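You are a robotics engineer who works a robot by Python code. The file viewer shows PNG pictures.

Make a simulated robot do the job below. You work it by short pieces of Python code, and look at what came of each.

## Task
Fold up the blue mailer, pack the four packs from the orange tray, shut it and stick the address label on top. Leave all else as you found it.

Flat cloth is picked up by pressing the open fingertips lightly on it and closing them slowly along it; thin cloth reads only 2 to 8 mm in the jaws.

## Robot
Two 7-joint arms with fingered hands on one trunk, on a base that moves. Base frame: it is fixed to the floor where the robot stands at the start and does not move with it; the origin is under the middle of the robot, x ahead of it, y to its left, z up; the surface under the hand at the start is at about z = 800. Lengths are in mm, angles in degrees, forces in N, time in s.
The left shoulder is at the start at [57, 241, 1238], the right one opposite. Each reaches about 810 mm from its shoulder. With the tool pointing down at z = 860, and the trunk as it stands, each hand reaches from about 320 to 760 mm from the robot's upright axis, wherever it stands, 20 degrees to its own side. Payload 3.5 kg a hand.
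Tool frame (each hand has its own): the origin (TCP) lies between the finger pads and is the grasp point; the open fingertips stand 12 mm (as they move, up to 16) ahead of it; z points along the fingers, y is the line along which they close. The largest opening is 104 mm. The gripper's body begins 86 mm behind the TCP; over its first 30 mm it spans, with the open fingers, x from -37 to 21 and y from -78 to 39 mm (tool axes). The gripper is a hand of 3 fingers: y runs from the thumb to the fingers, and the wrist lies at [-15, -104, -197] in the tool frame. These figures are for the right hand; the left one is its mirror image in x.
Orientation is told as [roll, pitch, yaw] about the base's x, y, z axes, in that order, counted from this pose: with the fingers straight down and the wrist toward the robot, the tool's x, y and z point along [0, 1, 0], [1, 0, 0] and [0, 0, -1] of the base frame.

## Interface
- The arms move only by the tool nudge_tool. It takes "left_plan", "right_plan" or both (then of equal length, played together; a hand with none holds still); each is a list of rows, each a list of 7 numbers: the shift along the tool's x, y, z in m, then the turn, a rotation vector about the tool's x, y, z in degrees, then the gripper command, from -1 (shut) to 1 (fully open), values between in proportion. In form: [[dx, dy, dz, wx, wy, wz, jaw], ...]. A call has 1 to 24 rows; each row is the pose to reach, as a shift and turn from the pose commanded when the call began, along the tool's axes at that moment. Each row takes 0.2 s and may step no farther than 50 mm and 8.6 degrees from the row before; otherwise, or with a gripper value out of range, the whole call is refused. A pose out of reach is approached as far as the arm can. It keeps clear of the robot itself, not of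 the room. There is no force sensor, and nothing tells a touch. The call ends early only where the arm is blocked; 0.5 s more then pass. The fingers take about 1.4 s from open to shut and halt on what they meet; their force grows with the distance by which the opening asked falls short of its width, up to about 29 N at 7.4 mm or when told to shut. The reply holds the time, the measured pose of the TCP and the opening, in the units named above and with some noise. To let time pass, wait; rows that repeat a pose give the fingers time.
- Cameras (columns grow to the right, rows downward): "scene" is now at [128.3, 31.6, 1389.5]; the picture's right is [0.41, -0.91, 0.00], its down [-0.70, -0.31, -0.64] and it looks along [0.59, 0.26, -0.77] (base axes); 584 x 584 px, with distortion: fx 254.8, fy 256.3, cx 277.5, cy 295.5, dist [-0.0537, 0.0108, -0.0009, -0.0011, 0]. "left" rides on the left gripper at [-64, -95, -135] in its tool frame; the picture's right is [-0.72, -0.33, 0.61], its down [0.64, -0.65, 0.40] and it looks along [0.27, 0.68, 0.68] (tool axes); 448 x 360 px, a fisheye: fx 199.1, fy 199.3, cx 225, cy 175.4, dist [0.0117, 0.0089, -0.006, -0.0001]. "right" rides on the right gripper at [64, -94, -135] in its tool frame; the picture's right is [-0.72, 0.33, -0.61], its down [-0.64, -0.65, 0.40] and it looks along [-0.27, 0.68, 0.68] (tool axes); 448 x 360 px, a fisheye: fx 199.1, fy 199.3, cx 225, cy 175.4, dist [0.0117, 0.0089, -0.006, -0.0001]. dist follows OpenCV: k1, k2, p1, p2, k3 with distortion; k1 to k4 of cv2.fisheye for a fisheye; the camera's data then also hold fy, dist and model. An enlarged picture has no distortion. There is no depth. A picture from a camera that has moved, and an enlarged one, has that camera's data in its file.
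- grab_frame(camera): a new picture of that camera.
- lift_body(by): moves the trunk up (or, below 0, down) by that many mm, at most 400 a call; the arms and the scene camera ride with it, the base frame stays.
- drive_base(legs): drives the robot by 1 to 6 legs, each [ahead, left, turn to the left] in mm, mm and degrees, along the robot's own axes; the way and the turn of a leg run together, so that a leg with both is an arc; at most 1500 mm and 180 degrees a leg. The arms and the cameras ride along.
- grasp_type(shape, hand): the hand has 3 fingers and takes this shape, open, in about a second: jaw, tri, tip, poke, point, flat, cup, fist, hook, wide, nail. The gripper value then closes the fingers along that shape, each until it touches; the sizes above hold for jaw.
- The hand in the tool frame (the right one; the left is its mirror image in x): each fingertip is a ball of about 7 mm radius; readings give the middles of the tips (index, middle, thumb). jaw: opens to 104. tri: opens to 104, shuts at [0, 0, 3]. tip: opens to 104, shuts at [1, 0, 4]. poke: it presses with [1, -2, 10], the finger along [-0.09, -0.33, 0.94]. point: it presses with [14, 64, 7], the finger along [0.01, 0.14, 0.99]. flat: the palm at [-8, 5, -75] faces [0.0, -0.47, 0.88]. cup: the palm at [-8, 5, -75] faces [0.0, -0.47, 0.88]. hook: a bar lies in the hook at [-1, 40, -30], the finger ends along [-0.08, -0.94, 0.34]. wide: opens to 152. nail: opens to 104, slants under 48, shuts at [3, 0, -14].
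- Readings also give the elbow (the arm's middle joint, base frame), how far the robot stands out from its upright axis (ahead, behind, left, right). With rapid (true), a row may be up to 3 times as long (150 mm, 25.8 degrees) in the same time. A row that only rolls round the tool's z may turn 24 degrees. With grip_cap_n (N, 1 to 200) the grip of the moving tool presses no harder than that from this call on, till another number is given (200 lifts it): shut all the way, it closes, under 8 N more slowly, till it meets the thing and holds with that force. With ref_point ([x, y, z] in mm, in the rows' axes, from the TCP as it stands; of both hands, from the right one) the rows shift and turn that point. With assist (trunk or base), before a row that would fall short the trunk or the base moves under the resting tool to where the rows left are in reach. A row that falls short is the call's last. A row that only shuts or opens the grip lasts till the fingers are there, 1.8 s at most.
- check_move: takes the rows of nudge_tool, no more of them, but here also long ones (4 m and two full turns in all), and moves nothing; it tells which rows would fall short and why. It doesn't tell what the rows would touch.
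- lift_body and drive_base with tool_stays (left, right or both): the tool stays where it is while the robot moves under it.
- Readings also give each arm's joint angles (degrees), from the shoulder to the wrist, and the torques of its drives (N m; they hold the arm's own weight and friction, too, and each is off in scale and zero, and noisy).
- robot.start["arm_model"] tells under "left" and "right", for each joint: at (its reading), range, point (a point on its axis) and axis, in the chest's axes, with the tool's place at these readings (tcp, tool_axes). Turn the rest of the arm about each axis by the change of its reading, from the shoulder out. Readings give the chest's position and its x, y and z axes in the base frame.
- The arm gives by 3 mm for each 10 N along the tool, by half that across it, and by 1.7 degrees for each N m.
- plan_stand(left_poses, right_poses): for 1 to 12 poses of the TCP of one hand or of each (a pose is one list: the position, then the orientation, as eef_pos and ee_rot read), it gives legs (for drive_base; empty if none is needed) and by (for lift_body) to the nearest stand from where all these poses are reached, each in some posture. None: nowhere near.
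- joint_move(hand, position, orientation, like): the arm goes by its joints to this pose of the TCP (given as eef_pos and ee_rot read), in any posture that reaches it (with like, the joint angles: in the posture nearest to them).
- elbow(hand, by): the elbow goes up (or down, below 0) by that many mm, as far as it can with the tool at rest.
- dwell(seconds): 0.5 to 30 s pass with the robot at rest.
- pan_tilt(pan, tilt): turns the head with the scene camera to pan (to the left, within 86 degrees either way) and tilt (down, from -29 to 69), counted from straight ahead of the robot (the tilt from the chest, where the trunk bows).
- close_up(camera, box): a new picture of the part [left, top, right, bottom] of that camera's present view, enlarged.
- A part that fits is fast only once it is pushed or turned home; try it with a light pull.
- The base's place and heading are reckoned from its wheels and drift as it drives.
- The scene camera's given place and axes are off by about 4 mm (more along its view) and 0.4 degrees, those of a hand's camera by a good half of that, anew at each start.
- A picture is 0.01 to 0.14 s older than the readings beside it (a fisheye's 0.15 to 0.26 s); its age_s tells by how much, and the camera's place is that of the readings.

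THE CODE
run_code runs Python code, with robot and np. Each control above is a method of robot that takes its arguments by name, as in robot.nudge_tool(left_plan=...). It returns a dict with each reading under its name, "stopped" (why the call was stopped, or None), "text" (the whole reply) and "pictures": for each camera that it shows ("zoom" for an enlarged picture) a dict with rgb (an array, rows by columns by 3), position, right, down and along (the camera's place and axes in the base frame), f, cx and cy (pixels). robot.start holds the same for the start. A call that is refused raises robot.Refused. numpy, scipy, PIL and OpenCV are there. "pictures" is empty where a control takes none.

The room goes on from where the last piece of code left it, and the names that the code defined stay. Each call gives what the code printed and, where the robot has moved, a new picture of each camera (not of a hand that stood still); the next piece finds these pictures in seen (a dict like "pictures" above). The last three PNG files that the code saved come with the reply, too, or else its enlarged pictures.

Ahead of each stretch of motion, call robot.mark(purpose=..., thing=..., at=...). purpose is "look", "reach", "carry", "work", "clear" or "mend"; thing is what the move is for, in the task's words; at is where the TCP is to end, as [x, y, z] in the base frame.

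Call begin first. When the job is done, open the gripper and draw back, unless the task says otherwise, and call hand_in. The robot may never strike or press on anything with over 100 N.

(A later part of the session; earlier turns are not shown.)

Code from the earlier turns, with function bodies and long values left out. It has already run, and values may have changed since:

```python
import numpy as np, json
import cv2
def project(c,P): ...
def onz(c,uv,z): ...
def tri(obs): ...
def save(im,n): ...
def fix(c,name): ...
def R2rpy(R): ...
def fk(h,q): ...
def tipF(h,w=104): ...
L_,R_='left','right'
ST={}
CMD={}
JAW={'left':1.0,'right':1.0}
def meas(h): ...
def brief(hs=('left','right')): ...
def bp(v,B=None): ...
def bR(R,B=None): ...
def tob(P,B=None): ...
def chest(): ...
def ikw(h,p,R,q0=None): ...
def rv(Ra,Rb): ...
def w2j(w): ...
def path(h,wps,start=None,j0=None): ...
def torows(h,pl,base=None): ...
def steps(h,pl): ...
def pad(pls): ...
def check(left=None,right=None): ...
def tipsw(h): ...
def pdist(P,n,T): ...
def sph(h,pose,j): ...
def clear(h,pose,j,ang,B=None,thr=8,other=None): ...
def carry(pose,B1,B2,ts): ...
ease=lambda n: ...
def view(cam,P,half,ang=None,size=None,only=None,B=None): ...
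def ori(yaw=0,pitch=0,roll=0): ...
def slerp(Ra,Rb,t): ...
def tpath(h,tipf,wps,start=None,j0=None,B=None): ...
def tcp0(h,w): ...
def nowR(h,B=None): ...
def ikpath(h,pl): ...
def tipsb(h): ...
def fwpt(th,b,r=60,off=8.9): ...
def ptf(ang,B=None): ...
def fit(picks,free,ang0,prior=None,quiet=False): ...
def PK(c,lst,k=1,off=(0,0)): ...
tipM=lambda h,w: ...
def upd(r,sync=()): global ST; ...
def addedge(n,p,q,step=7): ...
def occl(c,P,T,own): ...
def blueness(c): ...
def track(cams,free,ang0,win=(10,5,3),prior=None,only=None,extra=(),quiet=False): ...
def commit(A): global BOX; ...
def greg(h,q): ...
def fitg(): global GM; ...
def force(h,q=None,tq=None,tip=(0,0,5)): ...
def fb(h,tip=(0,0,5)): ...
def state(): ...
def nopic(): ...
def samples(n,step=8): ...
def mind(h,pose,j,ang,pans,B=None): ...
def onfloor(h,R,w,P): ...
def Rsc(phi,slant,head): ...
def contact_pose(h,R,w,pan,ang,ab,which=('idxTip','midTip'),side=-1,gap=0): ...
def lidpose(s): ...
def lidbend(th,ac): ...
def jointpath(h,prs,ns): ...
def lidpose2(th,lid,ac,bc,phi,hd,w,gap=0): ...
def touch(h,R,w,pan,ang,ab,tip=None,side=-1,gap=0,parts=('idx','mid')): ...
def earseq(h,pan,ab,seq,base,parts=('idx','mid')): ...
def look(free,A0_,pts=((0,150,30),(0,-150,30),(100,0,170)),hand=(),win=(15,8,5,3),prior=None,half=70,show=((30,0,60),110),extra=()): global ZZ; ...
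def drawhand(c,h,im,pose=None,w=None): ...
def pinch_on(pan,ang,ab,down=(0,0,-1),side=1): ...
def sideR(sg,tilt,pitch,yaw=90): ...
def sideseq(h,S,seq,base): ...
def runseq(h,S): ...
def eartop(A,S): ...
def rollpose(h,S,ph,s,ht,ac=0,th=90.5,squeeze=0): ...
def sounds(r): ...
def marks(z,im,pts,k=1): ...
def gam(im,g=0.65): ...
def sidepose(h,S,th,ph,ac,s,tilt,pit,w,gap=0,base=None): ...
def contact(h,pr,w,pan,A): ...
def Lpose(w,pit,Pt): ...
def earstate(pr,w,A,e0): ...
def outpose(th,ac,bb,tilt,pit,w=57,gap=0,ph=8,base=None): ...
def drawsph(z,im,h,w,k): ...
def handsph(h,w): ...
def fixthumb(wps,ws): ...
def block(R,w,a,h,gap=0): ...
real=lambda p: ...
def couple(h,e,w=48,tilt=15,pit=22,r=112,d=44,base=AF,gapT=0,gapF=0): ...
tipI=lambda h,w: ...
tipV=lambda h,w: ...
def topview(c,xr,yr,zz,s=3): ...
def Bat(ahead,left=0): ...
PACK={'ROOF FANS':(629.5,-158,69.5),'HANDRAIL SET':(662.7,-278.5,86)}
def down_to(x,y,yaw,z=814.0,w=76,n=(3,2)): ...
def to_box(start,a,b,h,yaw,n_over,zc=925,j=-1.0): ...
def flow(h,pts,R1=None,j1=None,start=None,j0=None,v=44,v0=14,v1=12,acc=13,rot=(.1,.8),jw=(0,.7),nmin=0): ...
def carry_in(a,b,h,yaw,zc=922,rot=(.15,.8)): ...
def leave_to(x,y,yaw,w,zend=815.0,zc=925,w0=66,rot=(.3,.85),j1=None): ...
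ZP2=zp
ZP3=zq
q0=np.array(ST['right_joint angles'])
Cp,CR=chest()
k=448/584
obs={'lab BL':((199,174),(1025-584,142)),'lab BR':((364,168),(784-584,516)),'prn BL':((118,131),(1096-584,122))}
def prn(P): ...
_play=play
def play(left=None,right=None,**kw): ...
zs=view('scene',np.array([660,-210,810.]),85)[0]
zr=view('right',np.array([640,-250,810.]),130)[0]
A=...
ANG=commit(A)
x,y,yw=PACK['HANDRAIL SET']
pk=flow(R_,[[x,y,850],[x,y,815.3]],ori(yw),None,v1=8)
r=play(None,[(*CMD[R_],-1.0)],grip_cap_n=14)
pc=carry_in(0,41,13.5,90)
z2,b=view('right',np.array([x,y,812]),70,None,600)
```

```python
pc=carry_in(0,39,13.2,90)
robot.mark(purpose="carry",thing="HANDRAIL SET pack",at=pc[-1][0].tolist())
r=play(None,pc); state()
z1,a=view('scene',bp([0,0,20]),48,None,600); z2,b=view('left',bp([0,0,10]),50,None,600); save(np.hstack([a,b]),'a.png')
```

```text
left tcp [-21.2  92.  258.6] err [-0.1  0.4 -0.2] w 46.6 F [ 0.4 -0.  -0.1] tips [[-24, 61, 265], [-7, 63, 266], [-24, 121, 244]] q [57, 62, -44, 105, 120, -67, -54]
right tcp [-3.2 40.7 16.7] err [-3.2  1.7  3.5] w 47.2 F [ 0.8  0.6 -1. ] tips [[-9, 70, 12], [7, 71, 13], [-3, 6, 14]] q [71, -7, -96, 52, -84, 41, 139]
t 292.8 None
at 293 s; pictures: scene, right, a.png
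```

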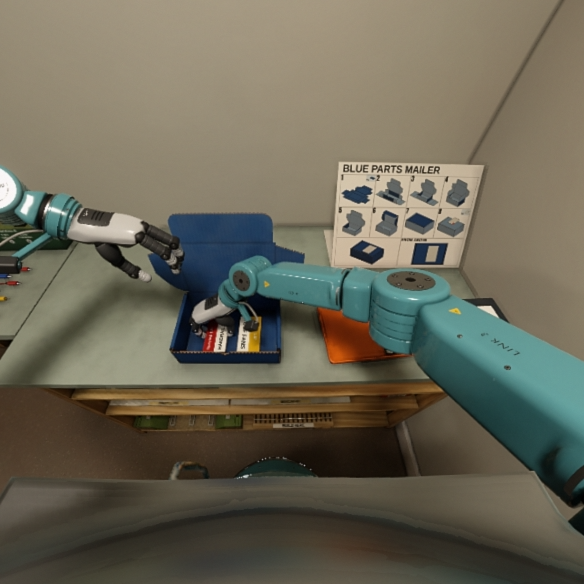

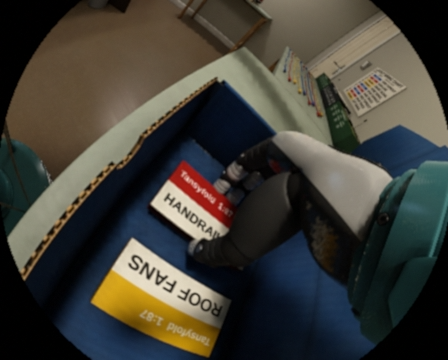

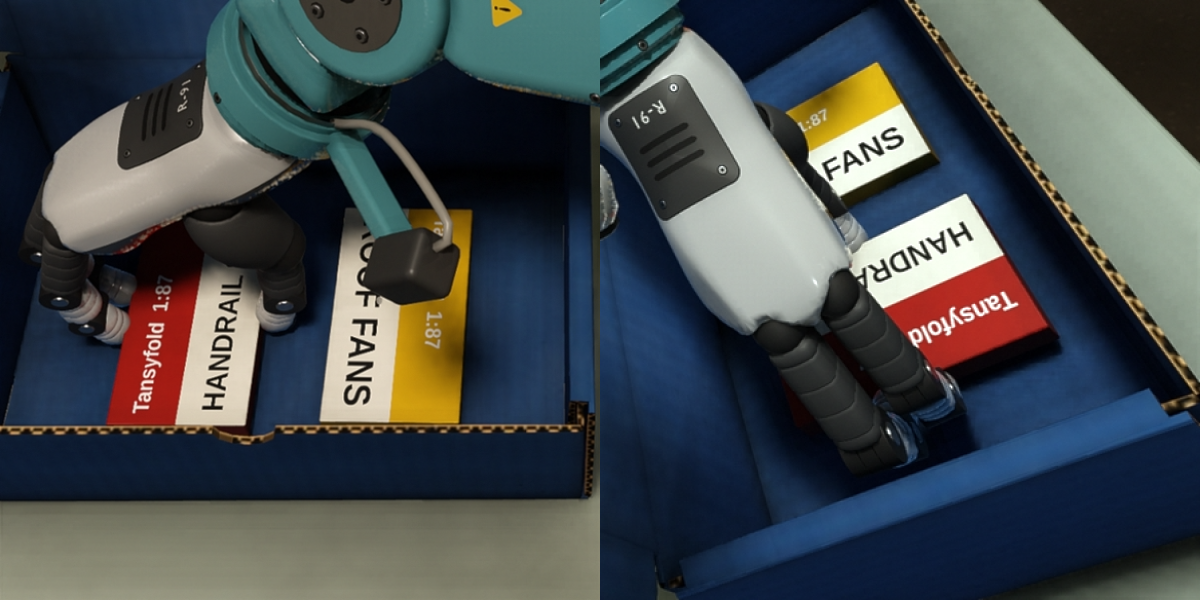

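```python
x,y,yw=PACK['SOUND DECODER']; Rd=ori(yw,-5); Pf=np.array([778,y,813.5+8+7]); Pt_=Pf-Rd@tipF(R_,76)
p0,Ra=CMD[R_]; st=(p0+[0,0,-2],Ra)
op=[(*st,w2j(63))]
d=Pt_-p0; d[2]=0; u=d/np.linalg.norm(d)
go=flow(R_,[np.r_[p0[:2],868],np.r_[(p0+[-4,-20,0])[:2],912],[625,40,932],[655,-110,915],Pt_+[-6,4,30],Pt_],Rd,w2j(76),start=st,j0=w2j(63),v0=12,v1=8,rot=(.22,.92),jw=(.35,.5))
print(len(go)); 
for i,(p,R,j) in enumerate(go):
    c=clear(R_,(p,R),j,ANG,None,14,(*CMD[L_],JAW[L_]))
    if c: print(i,c)
check(None,op+go); ikpath(R_,op+go); nopic()
```

```text
16
0 ['base:idxTip 12', 'iL:mid 10']
1 ['sL:mid 13', 'iL:mid 12']
9 ['dR:mid 10']
right steps [39.7  7.7] 17
right hand would fall short: row 14, 15, 16, 17 (row 14: joint 5, 7 at its end (1 is at the shoulder); short by 9.0 mm and 2.0 degrees; another posture of the arm reaches the last pose; with assist the robot looks for a place from which the rows are in reach)
right fingertips at the last pose, as now bent (base frame): [[763.0, -159.0, 830.0], [763.0, -176.0, 830.0], [699.0, -164.0, 837.0]]
right ik worst err 61 min margin 0 end q [33, 1, -7, 83, -164, 76, 172]
at 293 s; pictures: scene, n.png
```

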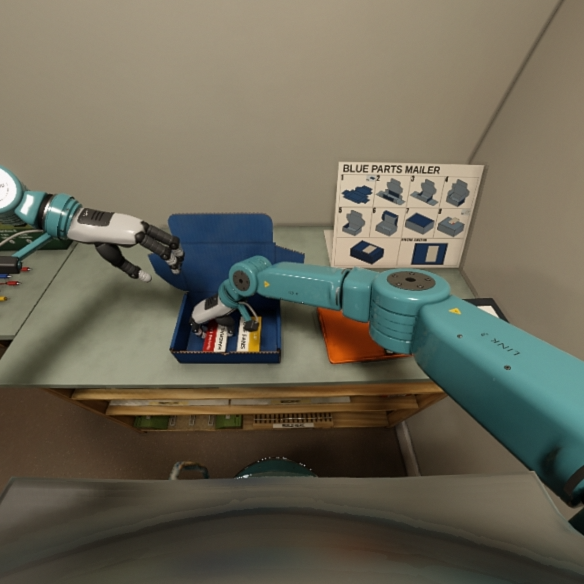

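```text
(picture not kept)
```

```python
def jsim(h,q0,q1,j,A,other=None,n=15,thr=25):
    Cp,CR=chest()
    for t in np.linspace(0,1,n):
        p,R=fk(h,np.array(q0)+(np.array(q1)-q0)*t)[:2]; p=Cp+CR@p; R=CR@R
        print(round(t,2),p.round(),R2rpy(R).round(),clear(h,(p,R),j,A,None,thr,other))
up=flow(R_,[np.r_[p0[:2],868],[626,168,912],[600,95,945]],None,w2j(76),start=st,j0=w2j(63),v0=12,v1=14,jw=(.6,1))
q=np.array(ST['right_joint angles'])
for p,R,j in up: q,e,m=ikw(R_,p,R,q)
qa=q; print(qa.round(),len(up))
hov=Pt_+[-10,0,75]; qb,e,m=ikw(R_,hov,Rd,[45,25,-55,80,20,-55,15]); print(hov.round(),qb.round(),e,m)
jsim(R_,qa,qb,w2j(76),ANG,(*CMD[L_],JAW[L_])); nopic()
```

```text
[  60.   13.  -61.   94. -111.   74.  157.] 7
[ 724. -166.  911.] [ 57.  34. -56.  92.  38. -76.  43.] 1.8091685924206139e-06 39.26027712932925
0.0 [600.  95. 945.] [ 0.  0. 85.] []
0.07 [597. 126. 972.] [  0. -13.  89.] []
0.14 [ 603.  149. 1007.] [ -1. -27.  90.] ['hand:mid 0']
0.21 [ 618.  161. 1046.] [ -3. -39.  89.] ['hand:idxTip -12']
0.29 [ 643.  161. 1085.] [ -4. -50.  84.] ['hand:idxTip -15']
0.36 [ 677.  148. 1118.] [ -2. -59.  74.] []
0.43 [ 717.  124. 1139.] [  6. -65.  57.] ['tuck:thTip 23']
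0.5 [ 757.   89. 1146.] [ 17. -66.  36.] ['tuck:thTip 5']
0.57 [ 794.   47. 1136.] [ 25. -62.  17.] ['tuck:th 24']
0.64 [ 821.    2. 1111.] [ 26. -56.   6.] []
0.71 [ 834.  -42. 1074.] [ 22. -46.  -0.] []
0.79 [ 831.  -83. 1029.] [ 16. -35.  -3.] []
0.86 [ 810. -117.  983.] [ 10. -23.  -4.] []
0.93 [ 773. -145.  942.] [  4. -10.  -4.] []
1.0 [ 724. -166.  911.] [ 0.  5. -2.] []
at 293 s; pictures: n.png
```

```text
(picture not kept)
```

```python
def via(pm,Rm,n1,n2):
    P=[np.r_[p0[:2],866],np.array([628,172,912]),np.array(pm,float),Pt_+[-10,4,42],Pt_]
    return path(R_,[(P[0],Ra,w2j(63),2),(P[1],Ra,w2j(63),2),(P[2],Rm,w2j(76),n1),(P[3],slerp(Rm,Rd,.9),w2j(76),n2),(P[4],Rd,w2j(76),2)],start=st,j0=w2j(63))
res=[]
for yaw in (75,60,45):
  for pit in (15,28,40):
    for roll in (-25,-10,5,20):
        Rm=ori(yaw,pit,roll); n1=max(6,int(np.linalg.norm(rv(Ra,Rm))/8)+1); n2=max(5,int(np.linalg.norm(rv(Rm,Rd))*.9/8)+1)
        if n1+n2>18: continue
        pl=via([615,10,950],Rm,n1,n2); t=robot.check_move(right_plan=torows(R_,pl))['text']
        if 'every row' in t: print('OK',yaw,pit,roll,n1,n2)
print('done'); nopic()
```

```text
OK 75 15 5 6 9
OK 75 28 -10 6 10
OK 75 28 5 6 10
OK 75 40 -10 6 10
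OK 75 40 5 6 10
OK 75 40 20 6 11
OK 60 28 20 6 9
OK 60 40 5 6 9
OK 60 40 20 6 10
OK 45 40 20 7 8
done
at 293 s; pictures: scene, n.png
```

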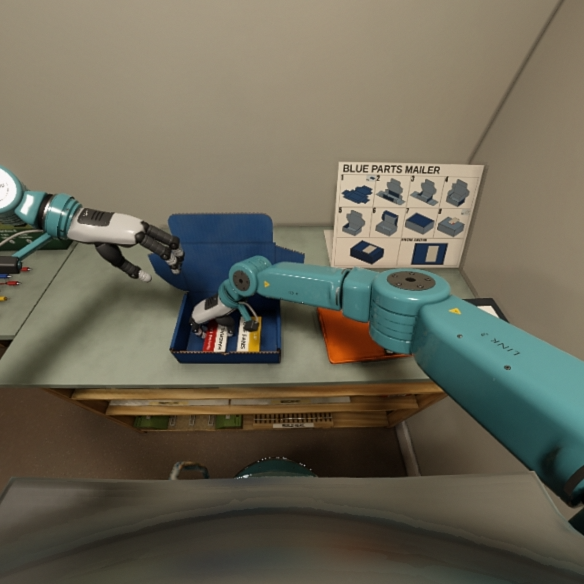

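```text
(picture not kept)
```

```python
pl=via([615,10,950],ori(73,28,5),6,10)[:-1]
for i,(p,R,j) in enumerate(pl):
    c=clear(R_,(p,R),j,ANG,None,16,(*CMD[L_],JAW[L_]))
    if c: print(i,c)
print(steps(R_,op+pl))
robot.mark(purpose="reach",thing="SOUND DECODER pack",at=Pt_.tolist())
r=play(None,op+pl); brief((R_,)); print([t.round(1) for t in tipsw(R_)])
zs=view('scene',np.array([700,-200,810.]),85)[0]; zr=view('right',np.array([750,-180,810.]),110)[0]
save(np.hstack([topview(zs,(620,850),(-320,-50),813.5,2.5),topview(zr,(620,850),(-320,-50),813.5,2.5)]),'b.png')
```

```text
0 ['sL:mid 12', 'iL:mid 11']
(np.float64(33.941981119082484), np.float64(7.348342253925819))
right pos [ 728.1 -163.6  860.2] rot [1.3, 3.8, 2.3] w 77.4 err [-1.   1.   0.5] [0.  0.1 0.1] q [95, 34, -122, 86, 54, -38, 72]
t 299.7 stopped None
[array([ 772.9, -155.8,  853.4]), array([ 772.5, -172.2,  852.8]), array([ 682.3, -165.6,  860.3])]
at 300 s; pictures: scene, right, b.png
```

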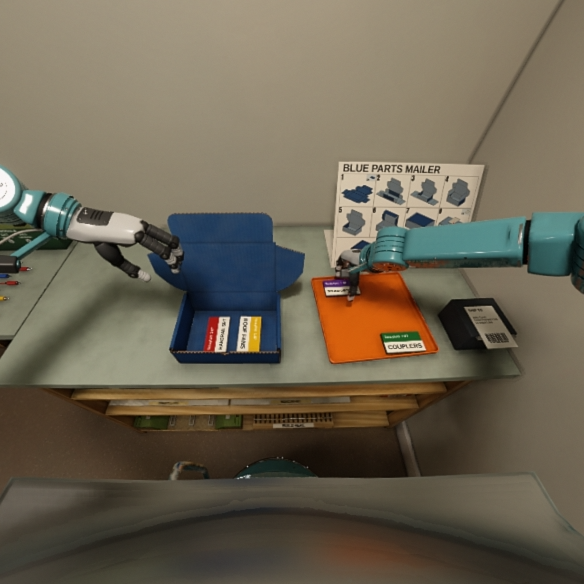

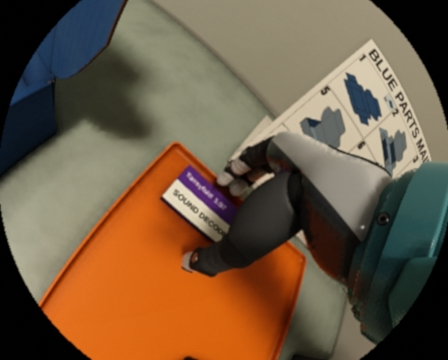

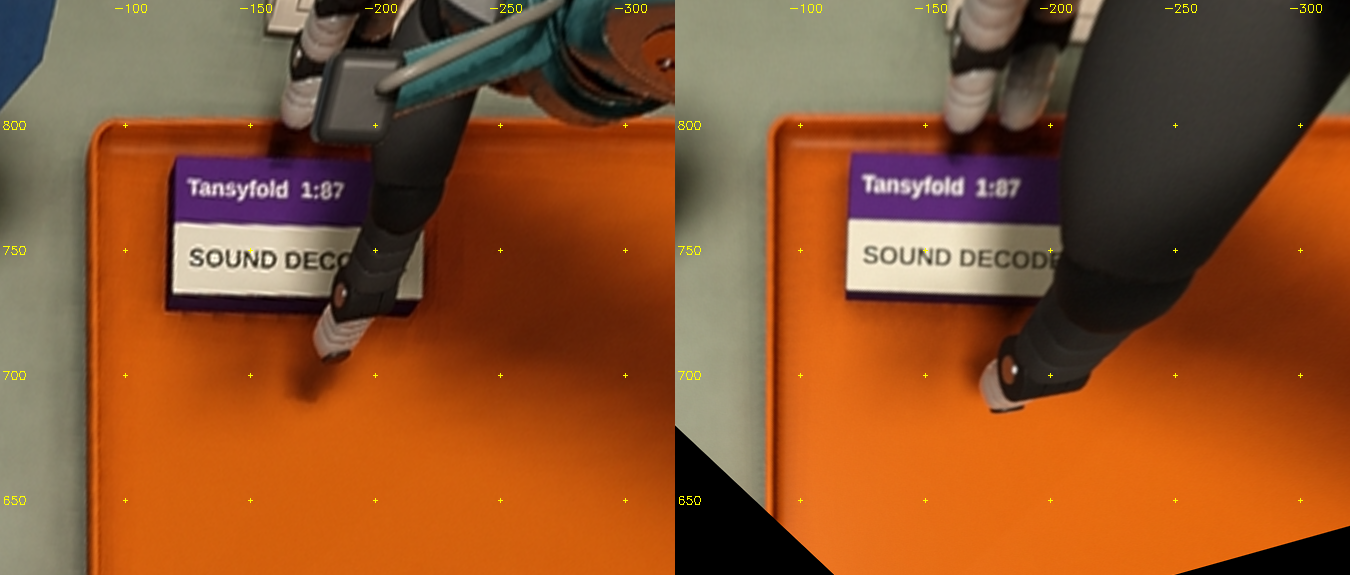

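```python
def wtip(h,tipf,wps,**k):
    W=dict(o=np.zeros(3),yaw=0.); return tpath(h,tipf,wps,B=W,**k)
pl=wtip(R_,tipF,[([777,y-1,828],Rd,76,2),([776,y-1,818],Rd,76,1),([752,y-1,818],Rd,76,3),([756,y-1,830],Rd,76,1)])
robot.mark(purpose="work",thing="SOUND DECODER pack",at=pl[-2][0].tolist())
r=play(None,pl); brief((R_,))
zs=view('scene',np.array([700,-200,810.]),85)[0]; zr=view('right',np.array([730,-180,810.]),120)[0]
save(np.hstack([topview(zs,(620,850),(-320,-50),813.5,2.5),topview(zr,(620,850),(-320,-50),813.5,2.5)]),'b.png')
```

```text
right pos [ 711.3 -165.2  837.4] rot [0.1, 4.7, -1.2] w 77.0 err [-0.3  1.7 -0. ] [ 0.1 -0.3  0.4] q [92, 34, -122, 88, 48, -42, 79]
t 301.4 stopped None
at 301 s; pictures: scene, right, b.png
```

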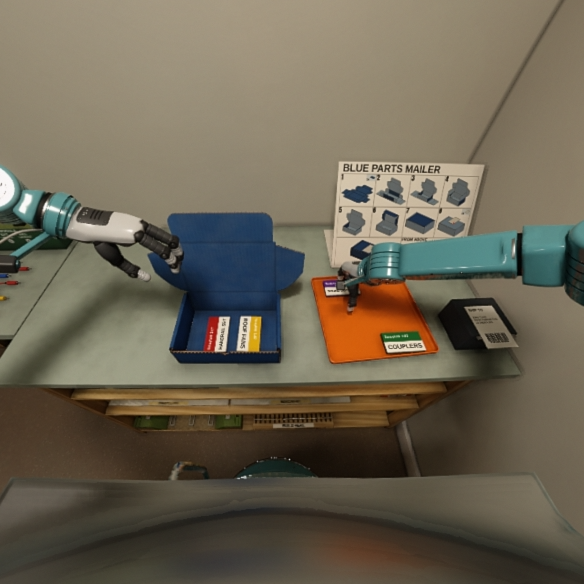

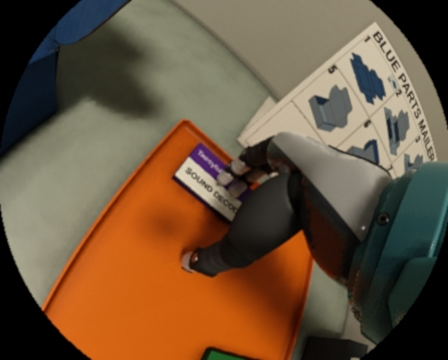

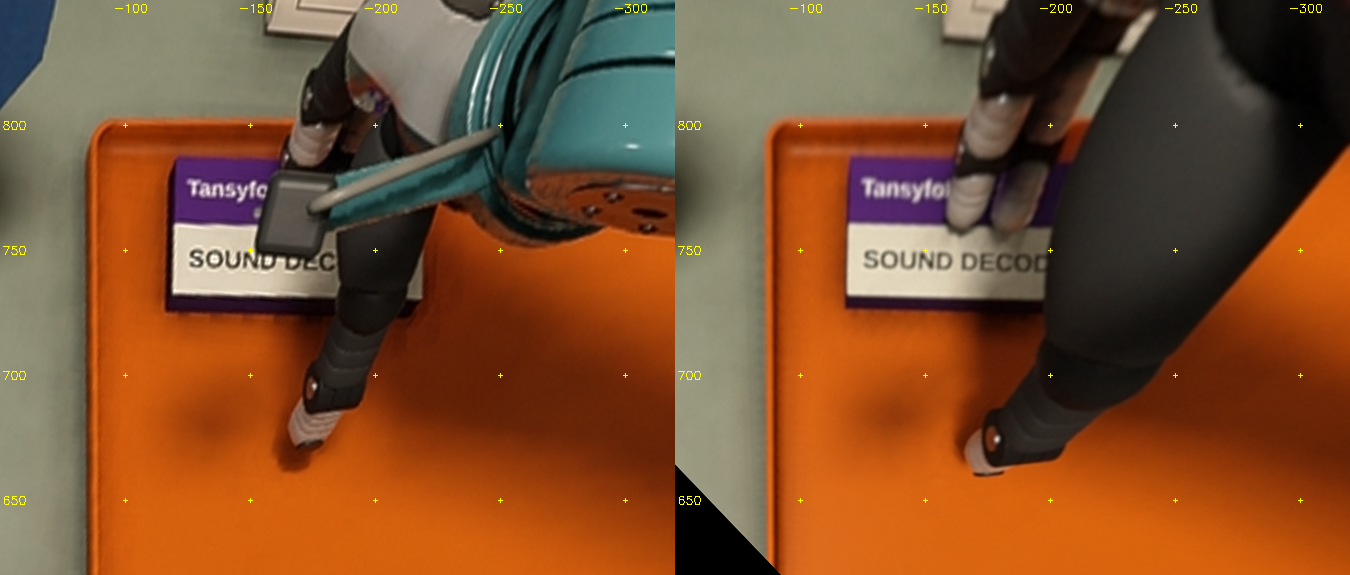

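```python
Rd=ori(yw,-2)
pl=wtip(R_,tipF,[([786,y-1,829],Rd,76,2),([791.5,y-1,824],Rd,76,1),([791.5,y-1,817],Rd,76,1),([770,y-1,816],Rd,76,3)])
r=play(None,pl); brief((R_,)); print([t.round(1) for t in tipsw(R_)],fb(R_))
zs=view('scene',np.array([700,-200,810.]),85)[0]; zr=view('right',np.array([730,-180,810.]),120)[0]
save(np.hstack([topview(zs,(620,850),(-320,-50),813.5,2.5),topview(zr,(620,850),(-320,-50),813.5,2.5)]),'b.png')
```

```text
right pos [ 724.1 -167.3  822. ] rot [0.4, 1.9, -1.0] w 77.9 err [-1.1 -0.5  0.9] [ 0.4 -0.1  0.6] q [89, 33, -121, 84, 42, -39, 83]
t 303.2 stopped None
[array([ 769.4, -162.2,  816.6]), array([ 768.7, -179.9,  816.4]), array([ 678.2, -166.7,  820.6])] [ 1.7 -0.4 -2. ]
at 303 s; pictures: scene, right, b.png
```

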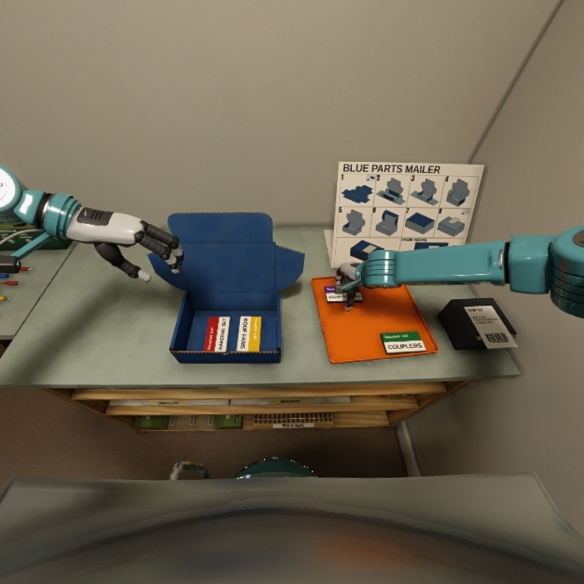

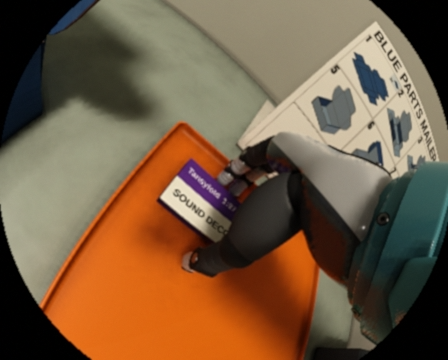

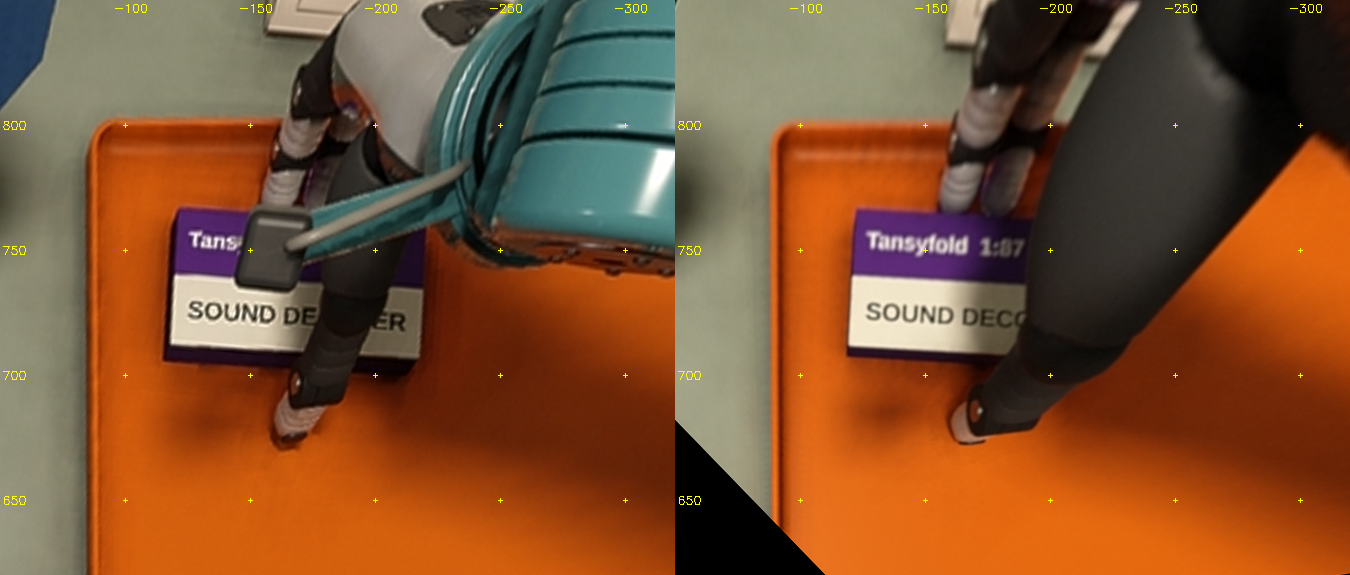

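```python
print(state())
```

```text
left tcp [-21.3  91.9 258.5] err [-0.2  0.3 -0.3] w 46.6 F [ 0.4 -0.2 -0.3] tips [[-24, 61, 265], [-7, 63, 266], [-24, 121, 244]] q [57, 62, -44, 105, 120, -67, -54]
right tcp [ 115.7 -302.5   19.3] err [-1.1 -0.6  0.9] w 77.9 F [ 1.7 -0.4 -2. ] tips [[160, -293, 14], [161, -311, 14], [70, -306, 18]] q [89, 33, -121, 84, 42, -39, 83]
t 303.2 None
None
at 303 s; pictures: none, as the robot has not moved
```

```python
z,_=view('scene',np.array([660,-225,812]),150)
im=topview(z,(500,840),(-400,-50),813.5,s=2.5)
c=robot.grab_frame(camera='right')['pictures']['right']
save(np.hstack([im,cv2.resize(c['rgb'],(int(448*im.shape[0]/360*0.8),int(im.shape[0]*0.8)))[:im.shape[0]] if False else cv2.resize(c['rgb'],(850,im.shape[0]))]),'a.png')
print(CMD[R_][0],R2rpy(CMD[R_][1]),JAW)
```

```text
[ 725.23685163 -166.84867696  821.06834525] [ 0.   2.  -1.6] {'left': -0.07692307692307687, 'right': 0.46153846153846145}
at 303 s; pictures: a.png
```

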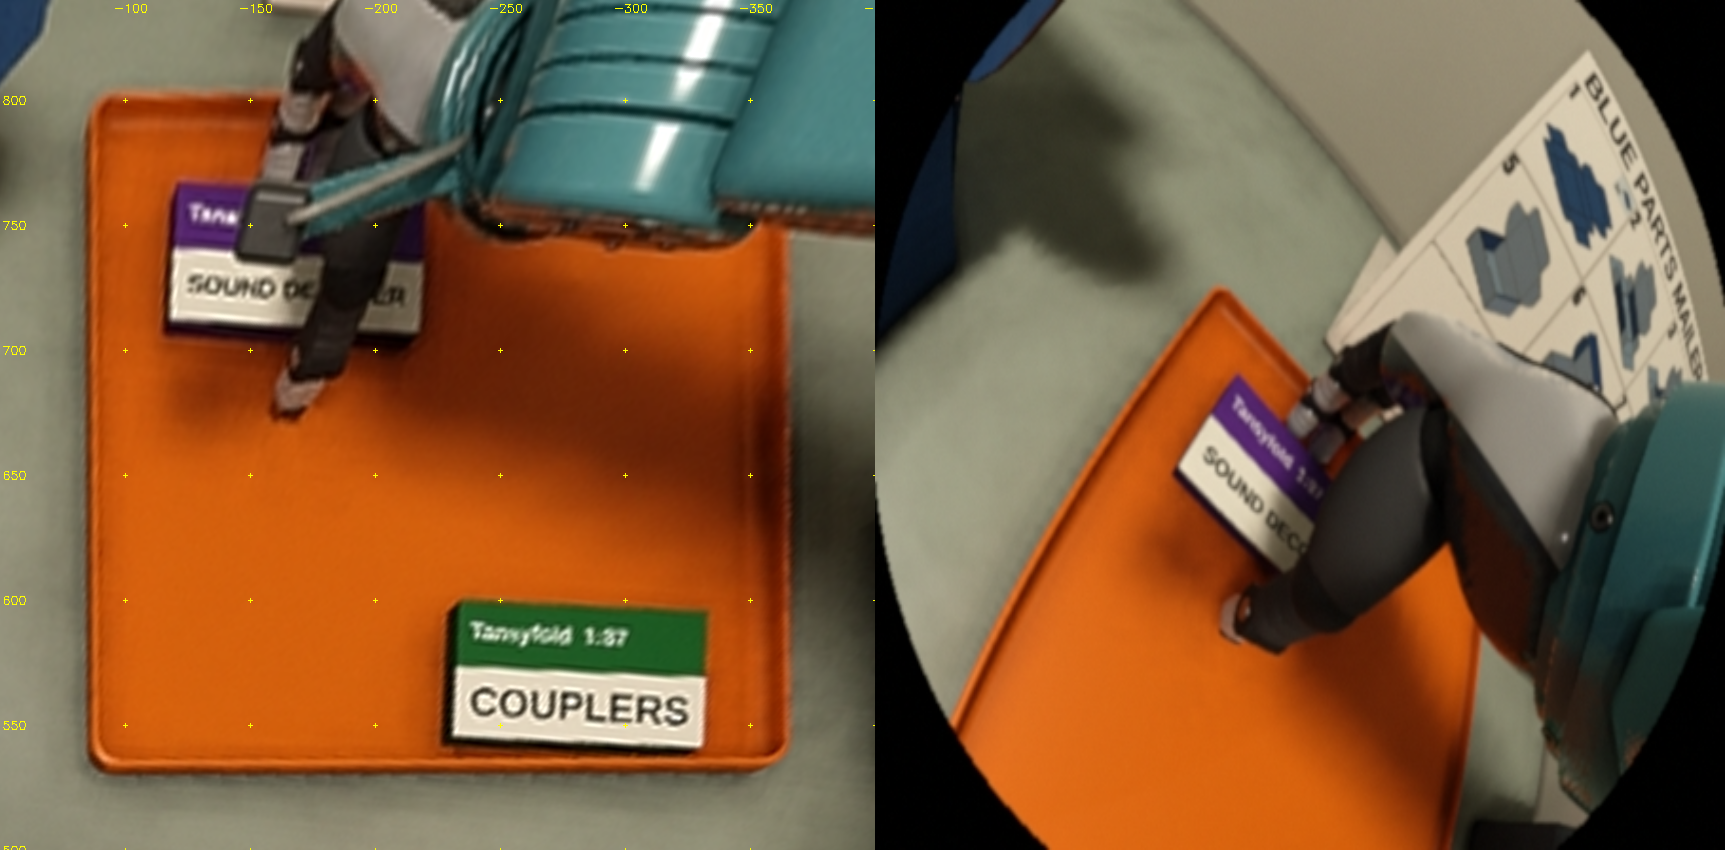

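```python
robot.mark(purpose='reach',thing='SOUND DECODER pack',at=[735,-169.5,815.3])
R=ori(-3,0)
pl=[(np.array([731.,-168.3,819.]),slerp(CMD[R_][1],R,.6),w2j(75)),(np.array([735.5,-169.5,815.3]),R,w2j(71)),(np.array([735.5,-169.5,815.3]),R,-1.0)]
r=play(right=pl,grip_cap_n=14)
print(brief((R_,)) )
```

```text
right pos [ 735. -168.  816.] rot [0.3, -0.1, -2.6] w 48.4 err [-0.5  1.5  0.7] [ 0.3 -0.1  0.4] q [87, 32, -120, 82, 39, -39, 85]
t 305.6 stopped None
None
at 306 s; pictures: scene, right
```

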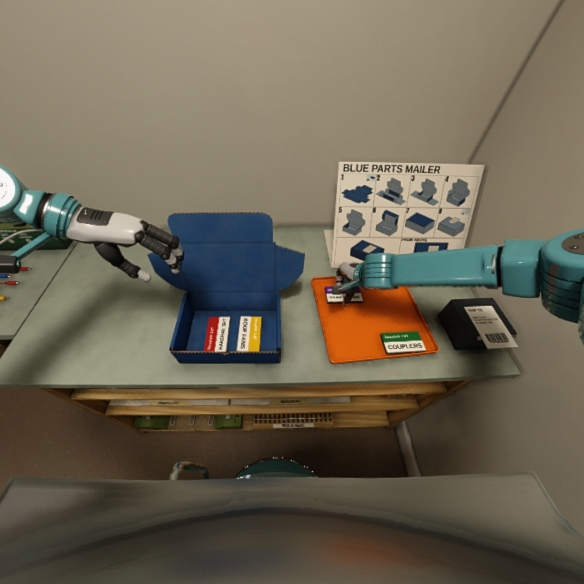

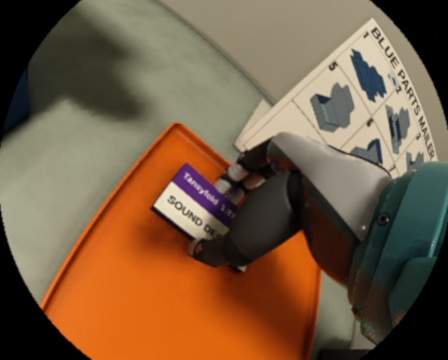

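```python
for a in (0,10,16,22):
    pose=(bp([a,0,23.5]),bR(ori(0)))
    print(a,clear(R_,pose,w2j(50),ANG,thr=25),clear(R_,pose,w2j(66),ANG,thr=25))
```

```text
0 ['base:idxTip 13', 'back:mid 22', 'table:idxTip 16'] ['base:idxTip 13', 'front:th 25', 'back:mid 18', 'lid:mid 21', 'table:idxTip 16']
10 ['base:idxTip 13', 'back:mid 12', 'lid:mid 16', 'table:idxTip 16'] ['base:idxTip 13', 'back:mid 8', 'lid:mid 12', 'table:idxTip 16']
16 ['base:idxTip 13', 'back:mid 6', 'lid:mid 11', 'table:idxTip 16'] ['base:idxTip 13', 'back:mid 2', 'lid:mid 7', 'table:idxTip 16']
22 ['base:idxTip 13', 'back:mid -0', 'lid:mid 6', 'table:idxTip 16'] ['base:idxTip 13', 'back:mid -4', 'lid:mid 3', 'table:idxTip 16']
at 306 s; pictures: none, as the robot has not moved
```

```python
pl=carry_in(0,-1,24.0,0)
for p,R,j in pl:
    c_=clear(R_,(p,R),w2j(50),ANG,thr=14,other=(*CMD[L_],JAW[L_]))
    print(np.round(tob(p[None])[0] if False else tob(p)),c_)
check(right=pl)
```

```text
[ 127. -304.   18.] ['table:idxTip 11']
[ 127. -304.   37.] []
[ 122. -292.   65.] []
[ 109. -261.   90.] []
[  93. -223.  103.] []
[  77. -184.  111.] ['dR:palm -6']
[  61. -145.  117.] ['dR:idx -11']
[  44. -106.  119.] ['lid:idx -10', 'dR:mid -10']
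[ 27. -66. 118.] ['lid:mid 3']
[ 11. -27. 111.] []
[ 0. -2. 82.] []
[ 0. -1. 50.] []
[ 0. -1. 31.] []
[ 0. -1. 24.] ['base:idxTip 14']
right steps [42.8  0.3] 14
every row is in reach
right fingertips at the last pose, as now bent (base frame): [[666.0, 148.0, 825.0], [665.0, 131.0, 825.0], [602.0, 148.0, 826.0]]
at 306 s; pictures: scene
```

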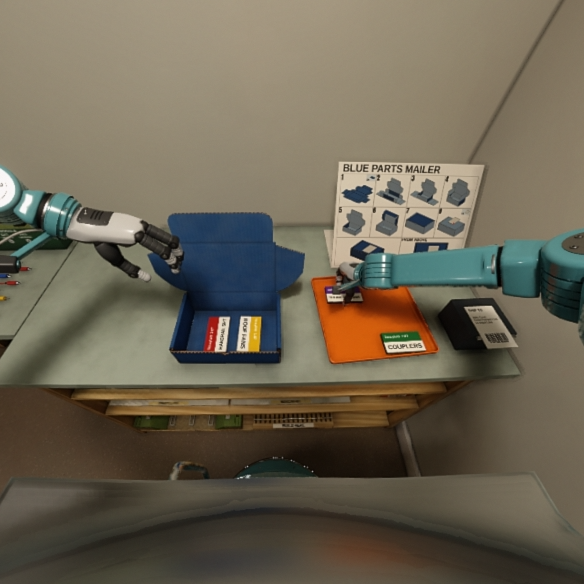

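```python
p0=CMD[R_][0]
pts=[p0+[0,0,26],bp([100,-290,70]),bp([36,-225,104]),bp([4,-140,117]),bp([-2,-20,107]),bp([0,-1,72]),bp([0,-1,24.0])]
pl=flow(R_,pts,bR(ori(0)),-1.0,j0=-1.0,v0=6,v1=7,rot=(.15,.8))
bad=False
for p,R,j in pl:
    c_=clear(R_,(p,R),w2j(50),ANG,thr=12,other=(*CMD[L_],JAW[L_]))
    print(np.round(tob(p)),c_)
    if any(('base' not in s and 'table' not in s) for s in c_): bad=True
if not bad:
    robot.mark(purpose='carry',thing='SOUND DECODER pack',at=list(np.round(pl[-1][0],1)))
    r=play(right=pl); brief((R_,))
    z,im=view('scene',bp([0,0,20]),120); save(im,'a.png')
```

```text
[ 127. -304.   18.] ['table:idxTip 10']
[ 127. -304.   36.] []
[ 114. -297.   59.] []
[  85. -279.   80.] []
[  57. -253.   95.] []
[  34. -221.  105.] []
[  16. -186.  113.] []
[   5. -147.  117.] []
[   1. -107.  116.] []
[ -1. -66. 114.] []
[ -2. -26. 109.] []
[-0. -2. 79.] []
[ 0. -1. 49.] []
[ 0. -1. 30.] []
[ 0. -1. 24.] []
right pos [636.5 144.2 828.4] rot [0.1, 0.0, -4.9] w 47.9 err [-1.   0.4  1.7] [ 0.1 -0.   0.6] q [67, -7, -98, 76, 26, -80, 94]
t 308.9 stopped None
at 309 s; pictures: scene, right, a.png
```

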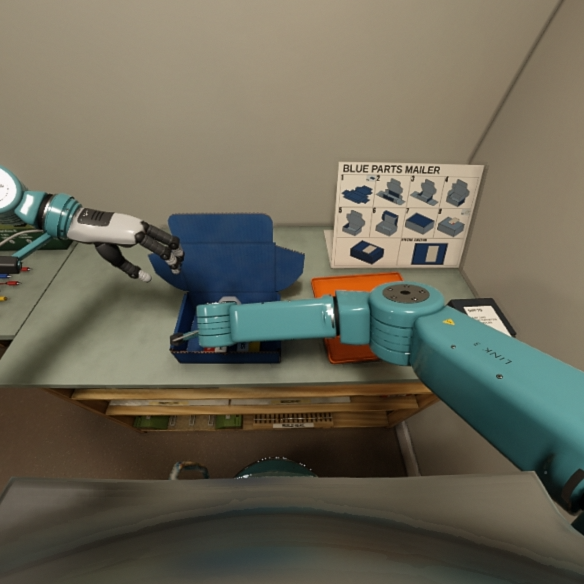

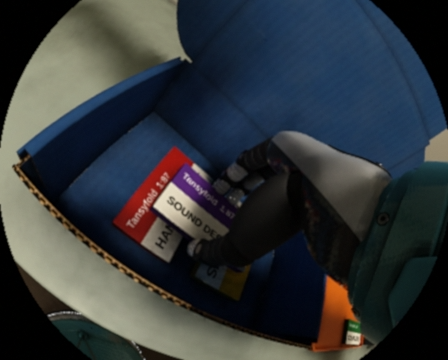

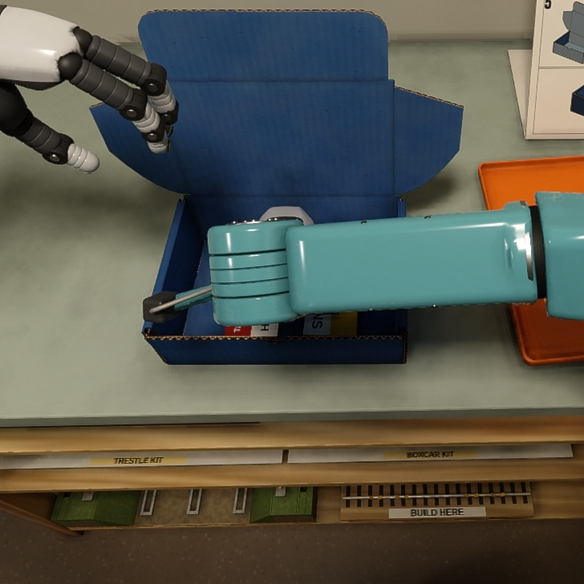

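```python
p0,Ra=CMD[R_]
def trace(h,pl,q=None,every=1):
    q=np.array(ST[h+'_joint angles']) if q is None else np.array(q,float)
    for i,(p,R,j) in enumerate(pl):
        q,e,m=ikw(h,p,R,q)
        if i%every==0 or i==len(pl)-1: print(i,np.round(p),R2rpy(R).round(),q.round().astype(int).tolist(),round(e),round(m))
    return q
PC=np.array([570.5,-282.3,815.3])
op=[(p0,Ra,w2j(64))]
pl1=op+flow(R_,[bp([0,-1,72]),bp([-2,-22,106]),bp([-6,-140,118]),np.r_[PC[:2]+[0,50],900],PC+[0,0,50]],ori(87.5),w2j(90),start=(p0,Ra),j0=w2j(64),v0=12,v1=12,rot=(.25,1),jw=(.4,.9))
q=trace(R_,pl1)
check(right=pl1)
```

```text
0 [638. 144. 827.] [ 0.  0. -5.] [57, -7, -85, 75, 13, -83, 84] 0 16
1 [638. 144. 837.] [ 0.  0. -5.] [56, -7, -83, 77, 12, -85, 82] 0 16
2 [638. 144. 859.] [ 0.  0. -5.] [60, -6, -84, 80, 16, -88, 84] 0 17
3 [637. 139. 891.] [ 0.  0. -5.] [68, -5, -88, 85, 25, -90, 89] 0 18
4 [632. 110. 912.] [ 0.  0. -5.] [75, 1, -93, 94, 32, -91, 94] 0 24
5 [627.  72. 918.] [0. 0. 2.] [76, 11, -93, 104, 33, -86, 88] 0 29
6 [622.  34. 920.] [ 0.  0. 10.] [73, 21, -89, 111, 32, -81, 77] 0 33
7 [617.  -4. 921.] [ 0.  0. 18.] [69, 30, -84, 116, 33, -75, 65] 0 28
8 [609. -42. 920.] [ 0.  0. 26.] [65, 39, -79, 120, 37, -69, 51] 0 24
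9 [600. -79. 918.] [ 0.  0. 33.] [61, 48, -74, 121, 44, -62, 36] 0 23
10 [ 590. -116.  916.] [ 0.  0. 41.] [57, 55, -69, 121, 54, -55, 19] 0 23
11 [ 581. -153.  912.] [ 0.  0. 49.] [54, 61, -66, 118, 67, -50, -1] 0 26
12 [ 574. -191.  907.] [ 0.  0. 57.] [51, 65, -61, 114, 82, -50, -22] 0 30
13 [ 571. -228.  901.] [ 0.  0. 64.] [46, 67, -54, 107, 94, -54, -43] 0 37
14 [ 570. -258.  886.] [ 0.  0. 72.] [41, 64, -48, 98, 99, -62, -60] 0 46
15 [ 570. -274.  872.] [ 0.  0. 80.] [40, 61, -45, 91, 101, -70, -72] 0 45
16 [ 570. -282.  865.] [ 0.  0. 88.] [43, 58, -46, 85, 102, -75, -81] 0 40
right steps [38.4  7.7] 17
every row is in reach
right fingertips at the last pose, as now bent (base frame): [[566.0, -253.0, 862.0], [583.0, -252.0, 862.0], [569.0, -316.0, 863.0]]
at 309 s; pictures: scene
```

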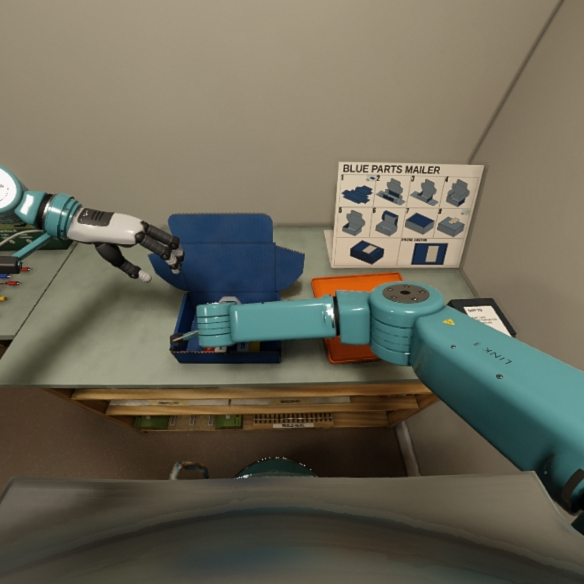

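```python
print({k:v for k,v in ST.items() if 'elbow' in k or 'stand' in k})
for p,R,j in pl1:
    print(np.round(tob(p)),clear(R_,(p,R),j,ANG,thr=14,other=(*CMD[L_],JAW[L_])))
```

```text
{'left_elbow': [407.8, 552.6, 1148.9], 'right_elbow': [466.9, -127.4, 1090.7], 'stands out': [522.0, 240.0, 571.0, 299.0]}
[ 0. -1. 24.] ['base:idxTip 14']
[ 0. -1. 34.] []
[ 0. -1. 56.] []
[-1. -6. 89.] []
[ -3. -36. 109.] []
[ -4. -74. 115.] []
[  -5. -112.  117.] []
[  -7. -150.  118.] []
[ -11. -189.  117.] []
[ -17. -227.  116.] []
[ -23. -264.  113.] []
[ -28. -302.  109.] []
[ -32. -340.  104.] []
[ -31. -378.   98.] []
[ -29. -407.   84.] []
[ -27. -424.   69.] []
[ -26. -432.   63.] []
at 309 s; pictures: none, as the robot has not moved
```

```python
def elb(h,q):
    Cp,CR=chest(); P=fk(h,np.array(q,float))[2]; return Cp+CR@P[3]
print(elb(R_,ST['right_joint angles']).round(),elb(R_,[43, 58, -46, 85, 102, -75, -81]).round(),elb(R_,[46, 67, -54, 107, 94, -54, -43]).round(),elb(R_,[51, 65, -61, 114, 82, -50, -22]).round())
```

```text
[ 470. -128. 1091.] [ 309. -424. 1107.] [ 286. -446. 1141.] [ 300. -441. 1140.]
at 309 s; pictures: none, as the robot has not moved
```

```python
robot.mark(purpose='reach',thing='COUPLERS pack',at=[570.5,-282.3,815])
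r=play(right=pl1); brief((R_,))
r=robot.grasp_type(shape='wide',hand='right'); print(r['text']); upd(r,(R_,))
```

```text
right pos [ 571.4 -282.5  865.6] rot [0.0, -0.3, 87.8] w 89.7 err [ 0.9 -0.2  0.3] [ 0.3 -0.   0.3] q [75, 64, -94, 85, 124, -59, -90]
t 313.6 stopped None
t: 314.5
left_eef_pos: [625.3, 238.4, 1061.3]
left_ee_rot: [0.0, -20.0, -89.4]
left_grip_width: 46.6
left_shape: jaw
left_fingertips: [[-5.9, 30.9, 4.1], [11.5, 30.5, 3.6], [-0.1, -32.5, 3.2]]
left_joint angles: [56.8, 61.5, -44.0, 104.6, 119.7, -67.2, -54.1]
left_joint torques: [8.97, 5.27, 6.11, 1.16, 0.67, 0.43, 0.06]
left_elbow: [407.8, 552.6, 1148.9]
right_eef_pos: [571.4, -282.3, 865.7]
right_ee_rot: [0.0, -0.2, 87.7]
right_grip_width: 148.5
right_shape: wide
right_fingertips: [[5.7, 81.1, -13.4], [-9.9, 81.2, -11.7], [-1.4, -83.2, -13.9]]
right_joint angles: [75.1, 63.8, -94.1, 84.9, 123.6, -59.4, -89.3]
right_joint torques: [10.93, 2.65, 4.23, 0.27, 0.66, -0.06, 0.0]
right_elbow: [328.9, -439.9, 1177.3]
trunk travel left (down, up): [-331.0, 423.0]
robot x, y, heading: [169.3, 76.1, -5.1]
stands out: [491.0, 240.0, 571.0, 560.0]
chest position: [209.0, 72.2, 1238.8]
chest axes: [[0.9908, -0.0876, -0.1031], [0.088, 0.9961, 0.0], [0.1027, -0.0091, 0.9947]]
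head pan, tilt: [0.0, 52.1]
at 315 s; pictures: scene, right
```

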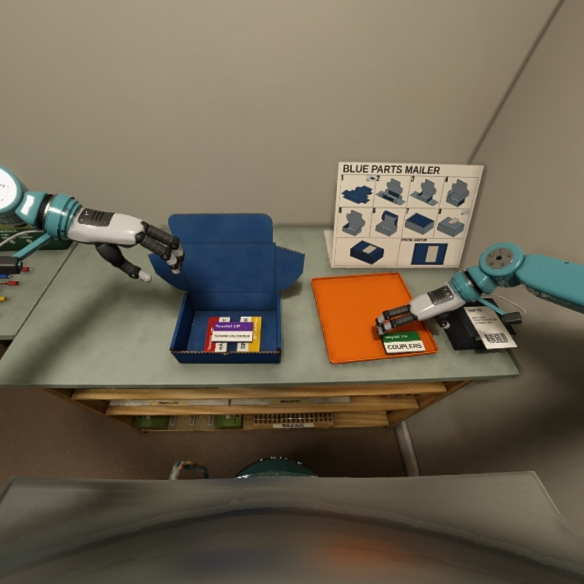

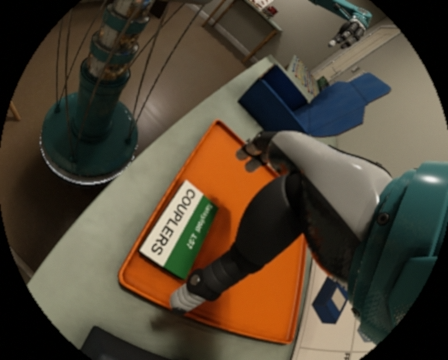

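```python
JAW[R_]=1.0
c=seen['right']
uv=project(fix(c,'right') if 'fix' in globals() else c,np.array([[570.5+sx*27,-282.3+sy*50,813.5] for sx,sy in ((1,1),(1,-1),(-1,-1),(-1,1))]))
print(uv.round())
z,_=view('right',np.array([570.5,-282.3,813.5]),100)
save(topview(z,(510,640),(-380,-200),813.5,s=4),'a.png')
```

```text
[[219. 207.]
 [188. 282.]
 [142. 255.]
 [185. 181.]]
at 315 s; pictures: a.png
```

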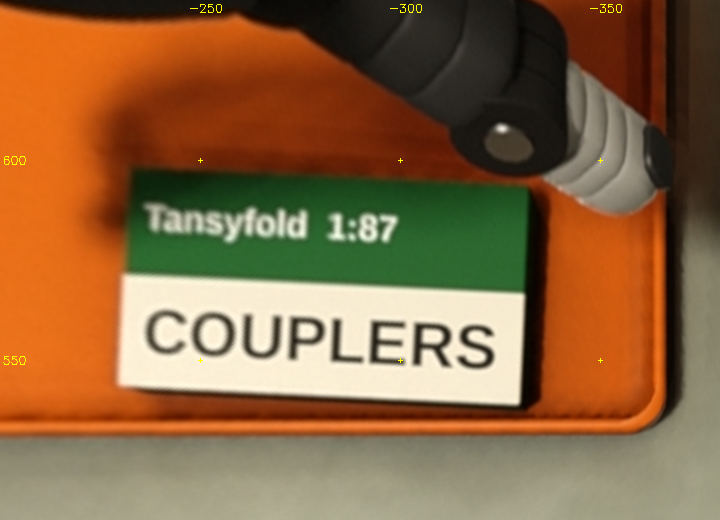

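```python
wj=lambda w: w/76-1
R=ori(87.3)
pl=[(np.array([570.5,-282,856.]),R,wj(135)),(np.array([569.8,-281.6,843.]),R,wj(122)),(np.array([569.3,-281.4,832.]),R,wj(116))]
r=play(right=pl); brief((R_,)); print(r['right_fingertips'],r['right_grip_width'])
```

```text
right pos [ 569.2 -282.8  832.7] rot [-0.2, -0.2, 87.2] w 121.0 err [-0.1 -1.4  0.7] [ 0.2 -0.2 -0.1] q [70, 62, -94, 81, 124, -56, -93]
t 315.6 stopped None
[[6.0, 65.0, -1.0], [-10.0, 65.2, 0.0], [0.1, -67.2, -2.1]] 121.0
at 316 s; pictures: scene, right
```

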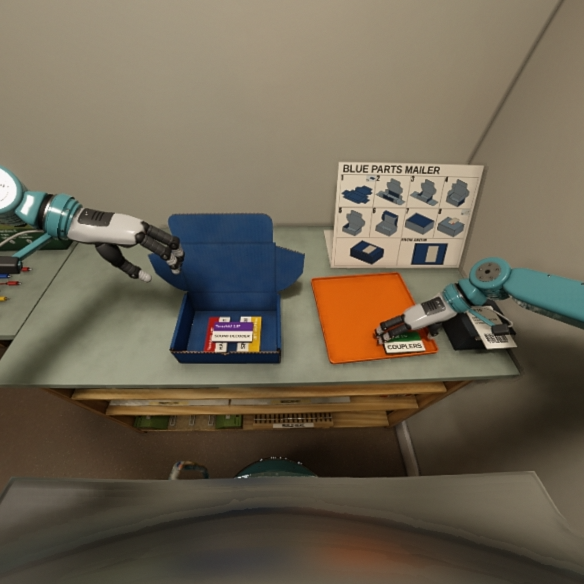

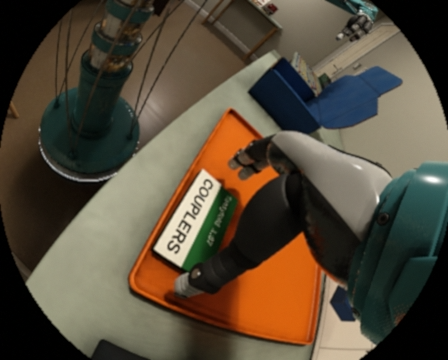

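```python
pl=[(np.array([569.3,-280.5,822.]),R,wj(111)),(np.array([569.3,-280.5,814.5]),R,wj(110)),(np.array([569.3,-280.5,814.5]),R,-1.0)]
r=play(right=pl,grip_cap_n=14); brief((R_,)); print(r['right_fingertips'],r['right_grip_width'])
```

```text
right pos [ 568.4 -280.8  815.8] rot [-0.1, -0.5, 87.3] w 101.5 err [-0.9 -0.3  1.3] [ 0.5 -0.1 -0. ] q [68, 60, -93, 79, 125, -56, -95]
t 317.3 stopped None
[[6.0, 56.0, 3.8], [-11.1, 52.4, 3.2], [-0.4, -64.9, -1.1]] 101.5
at 317 s; pictures: scene, right
```

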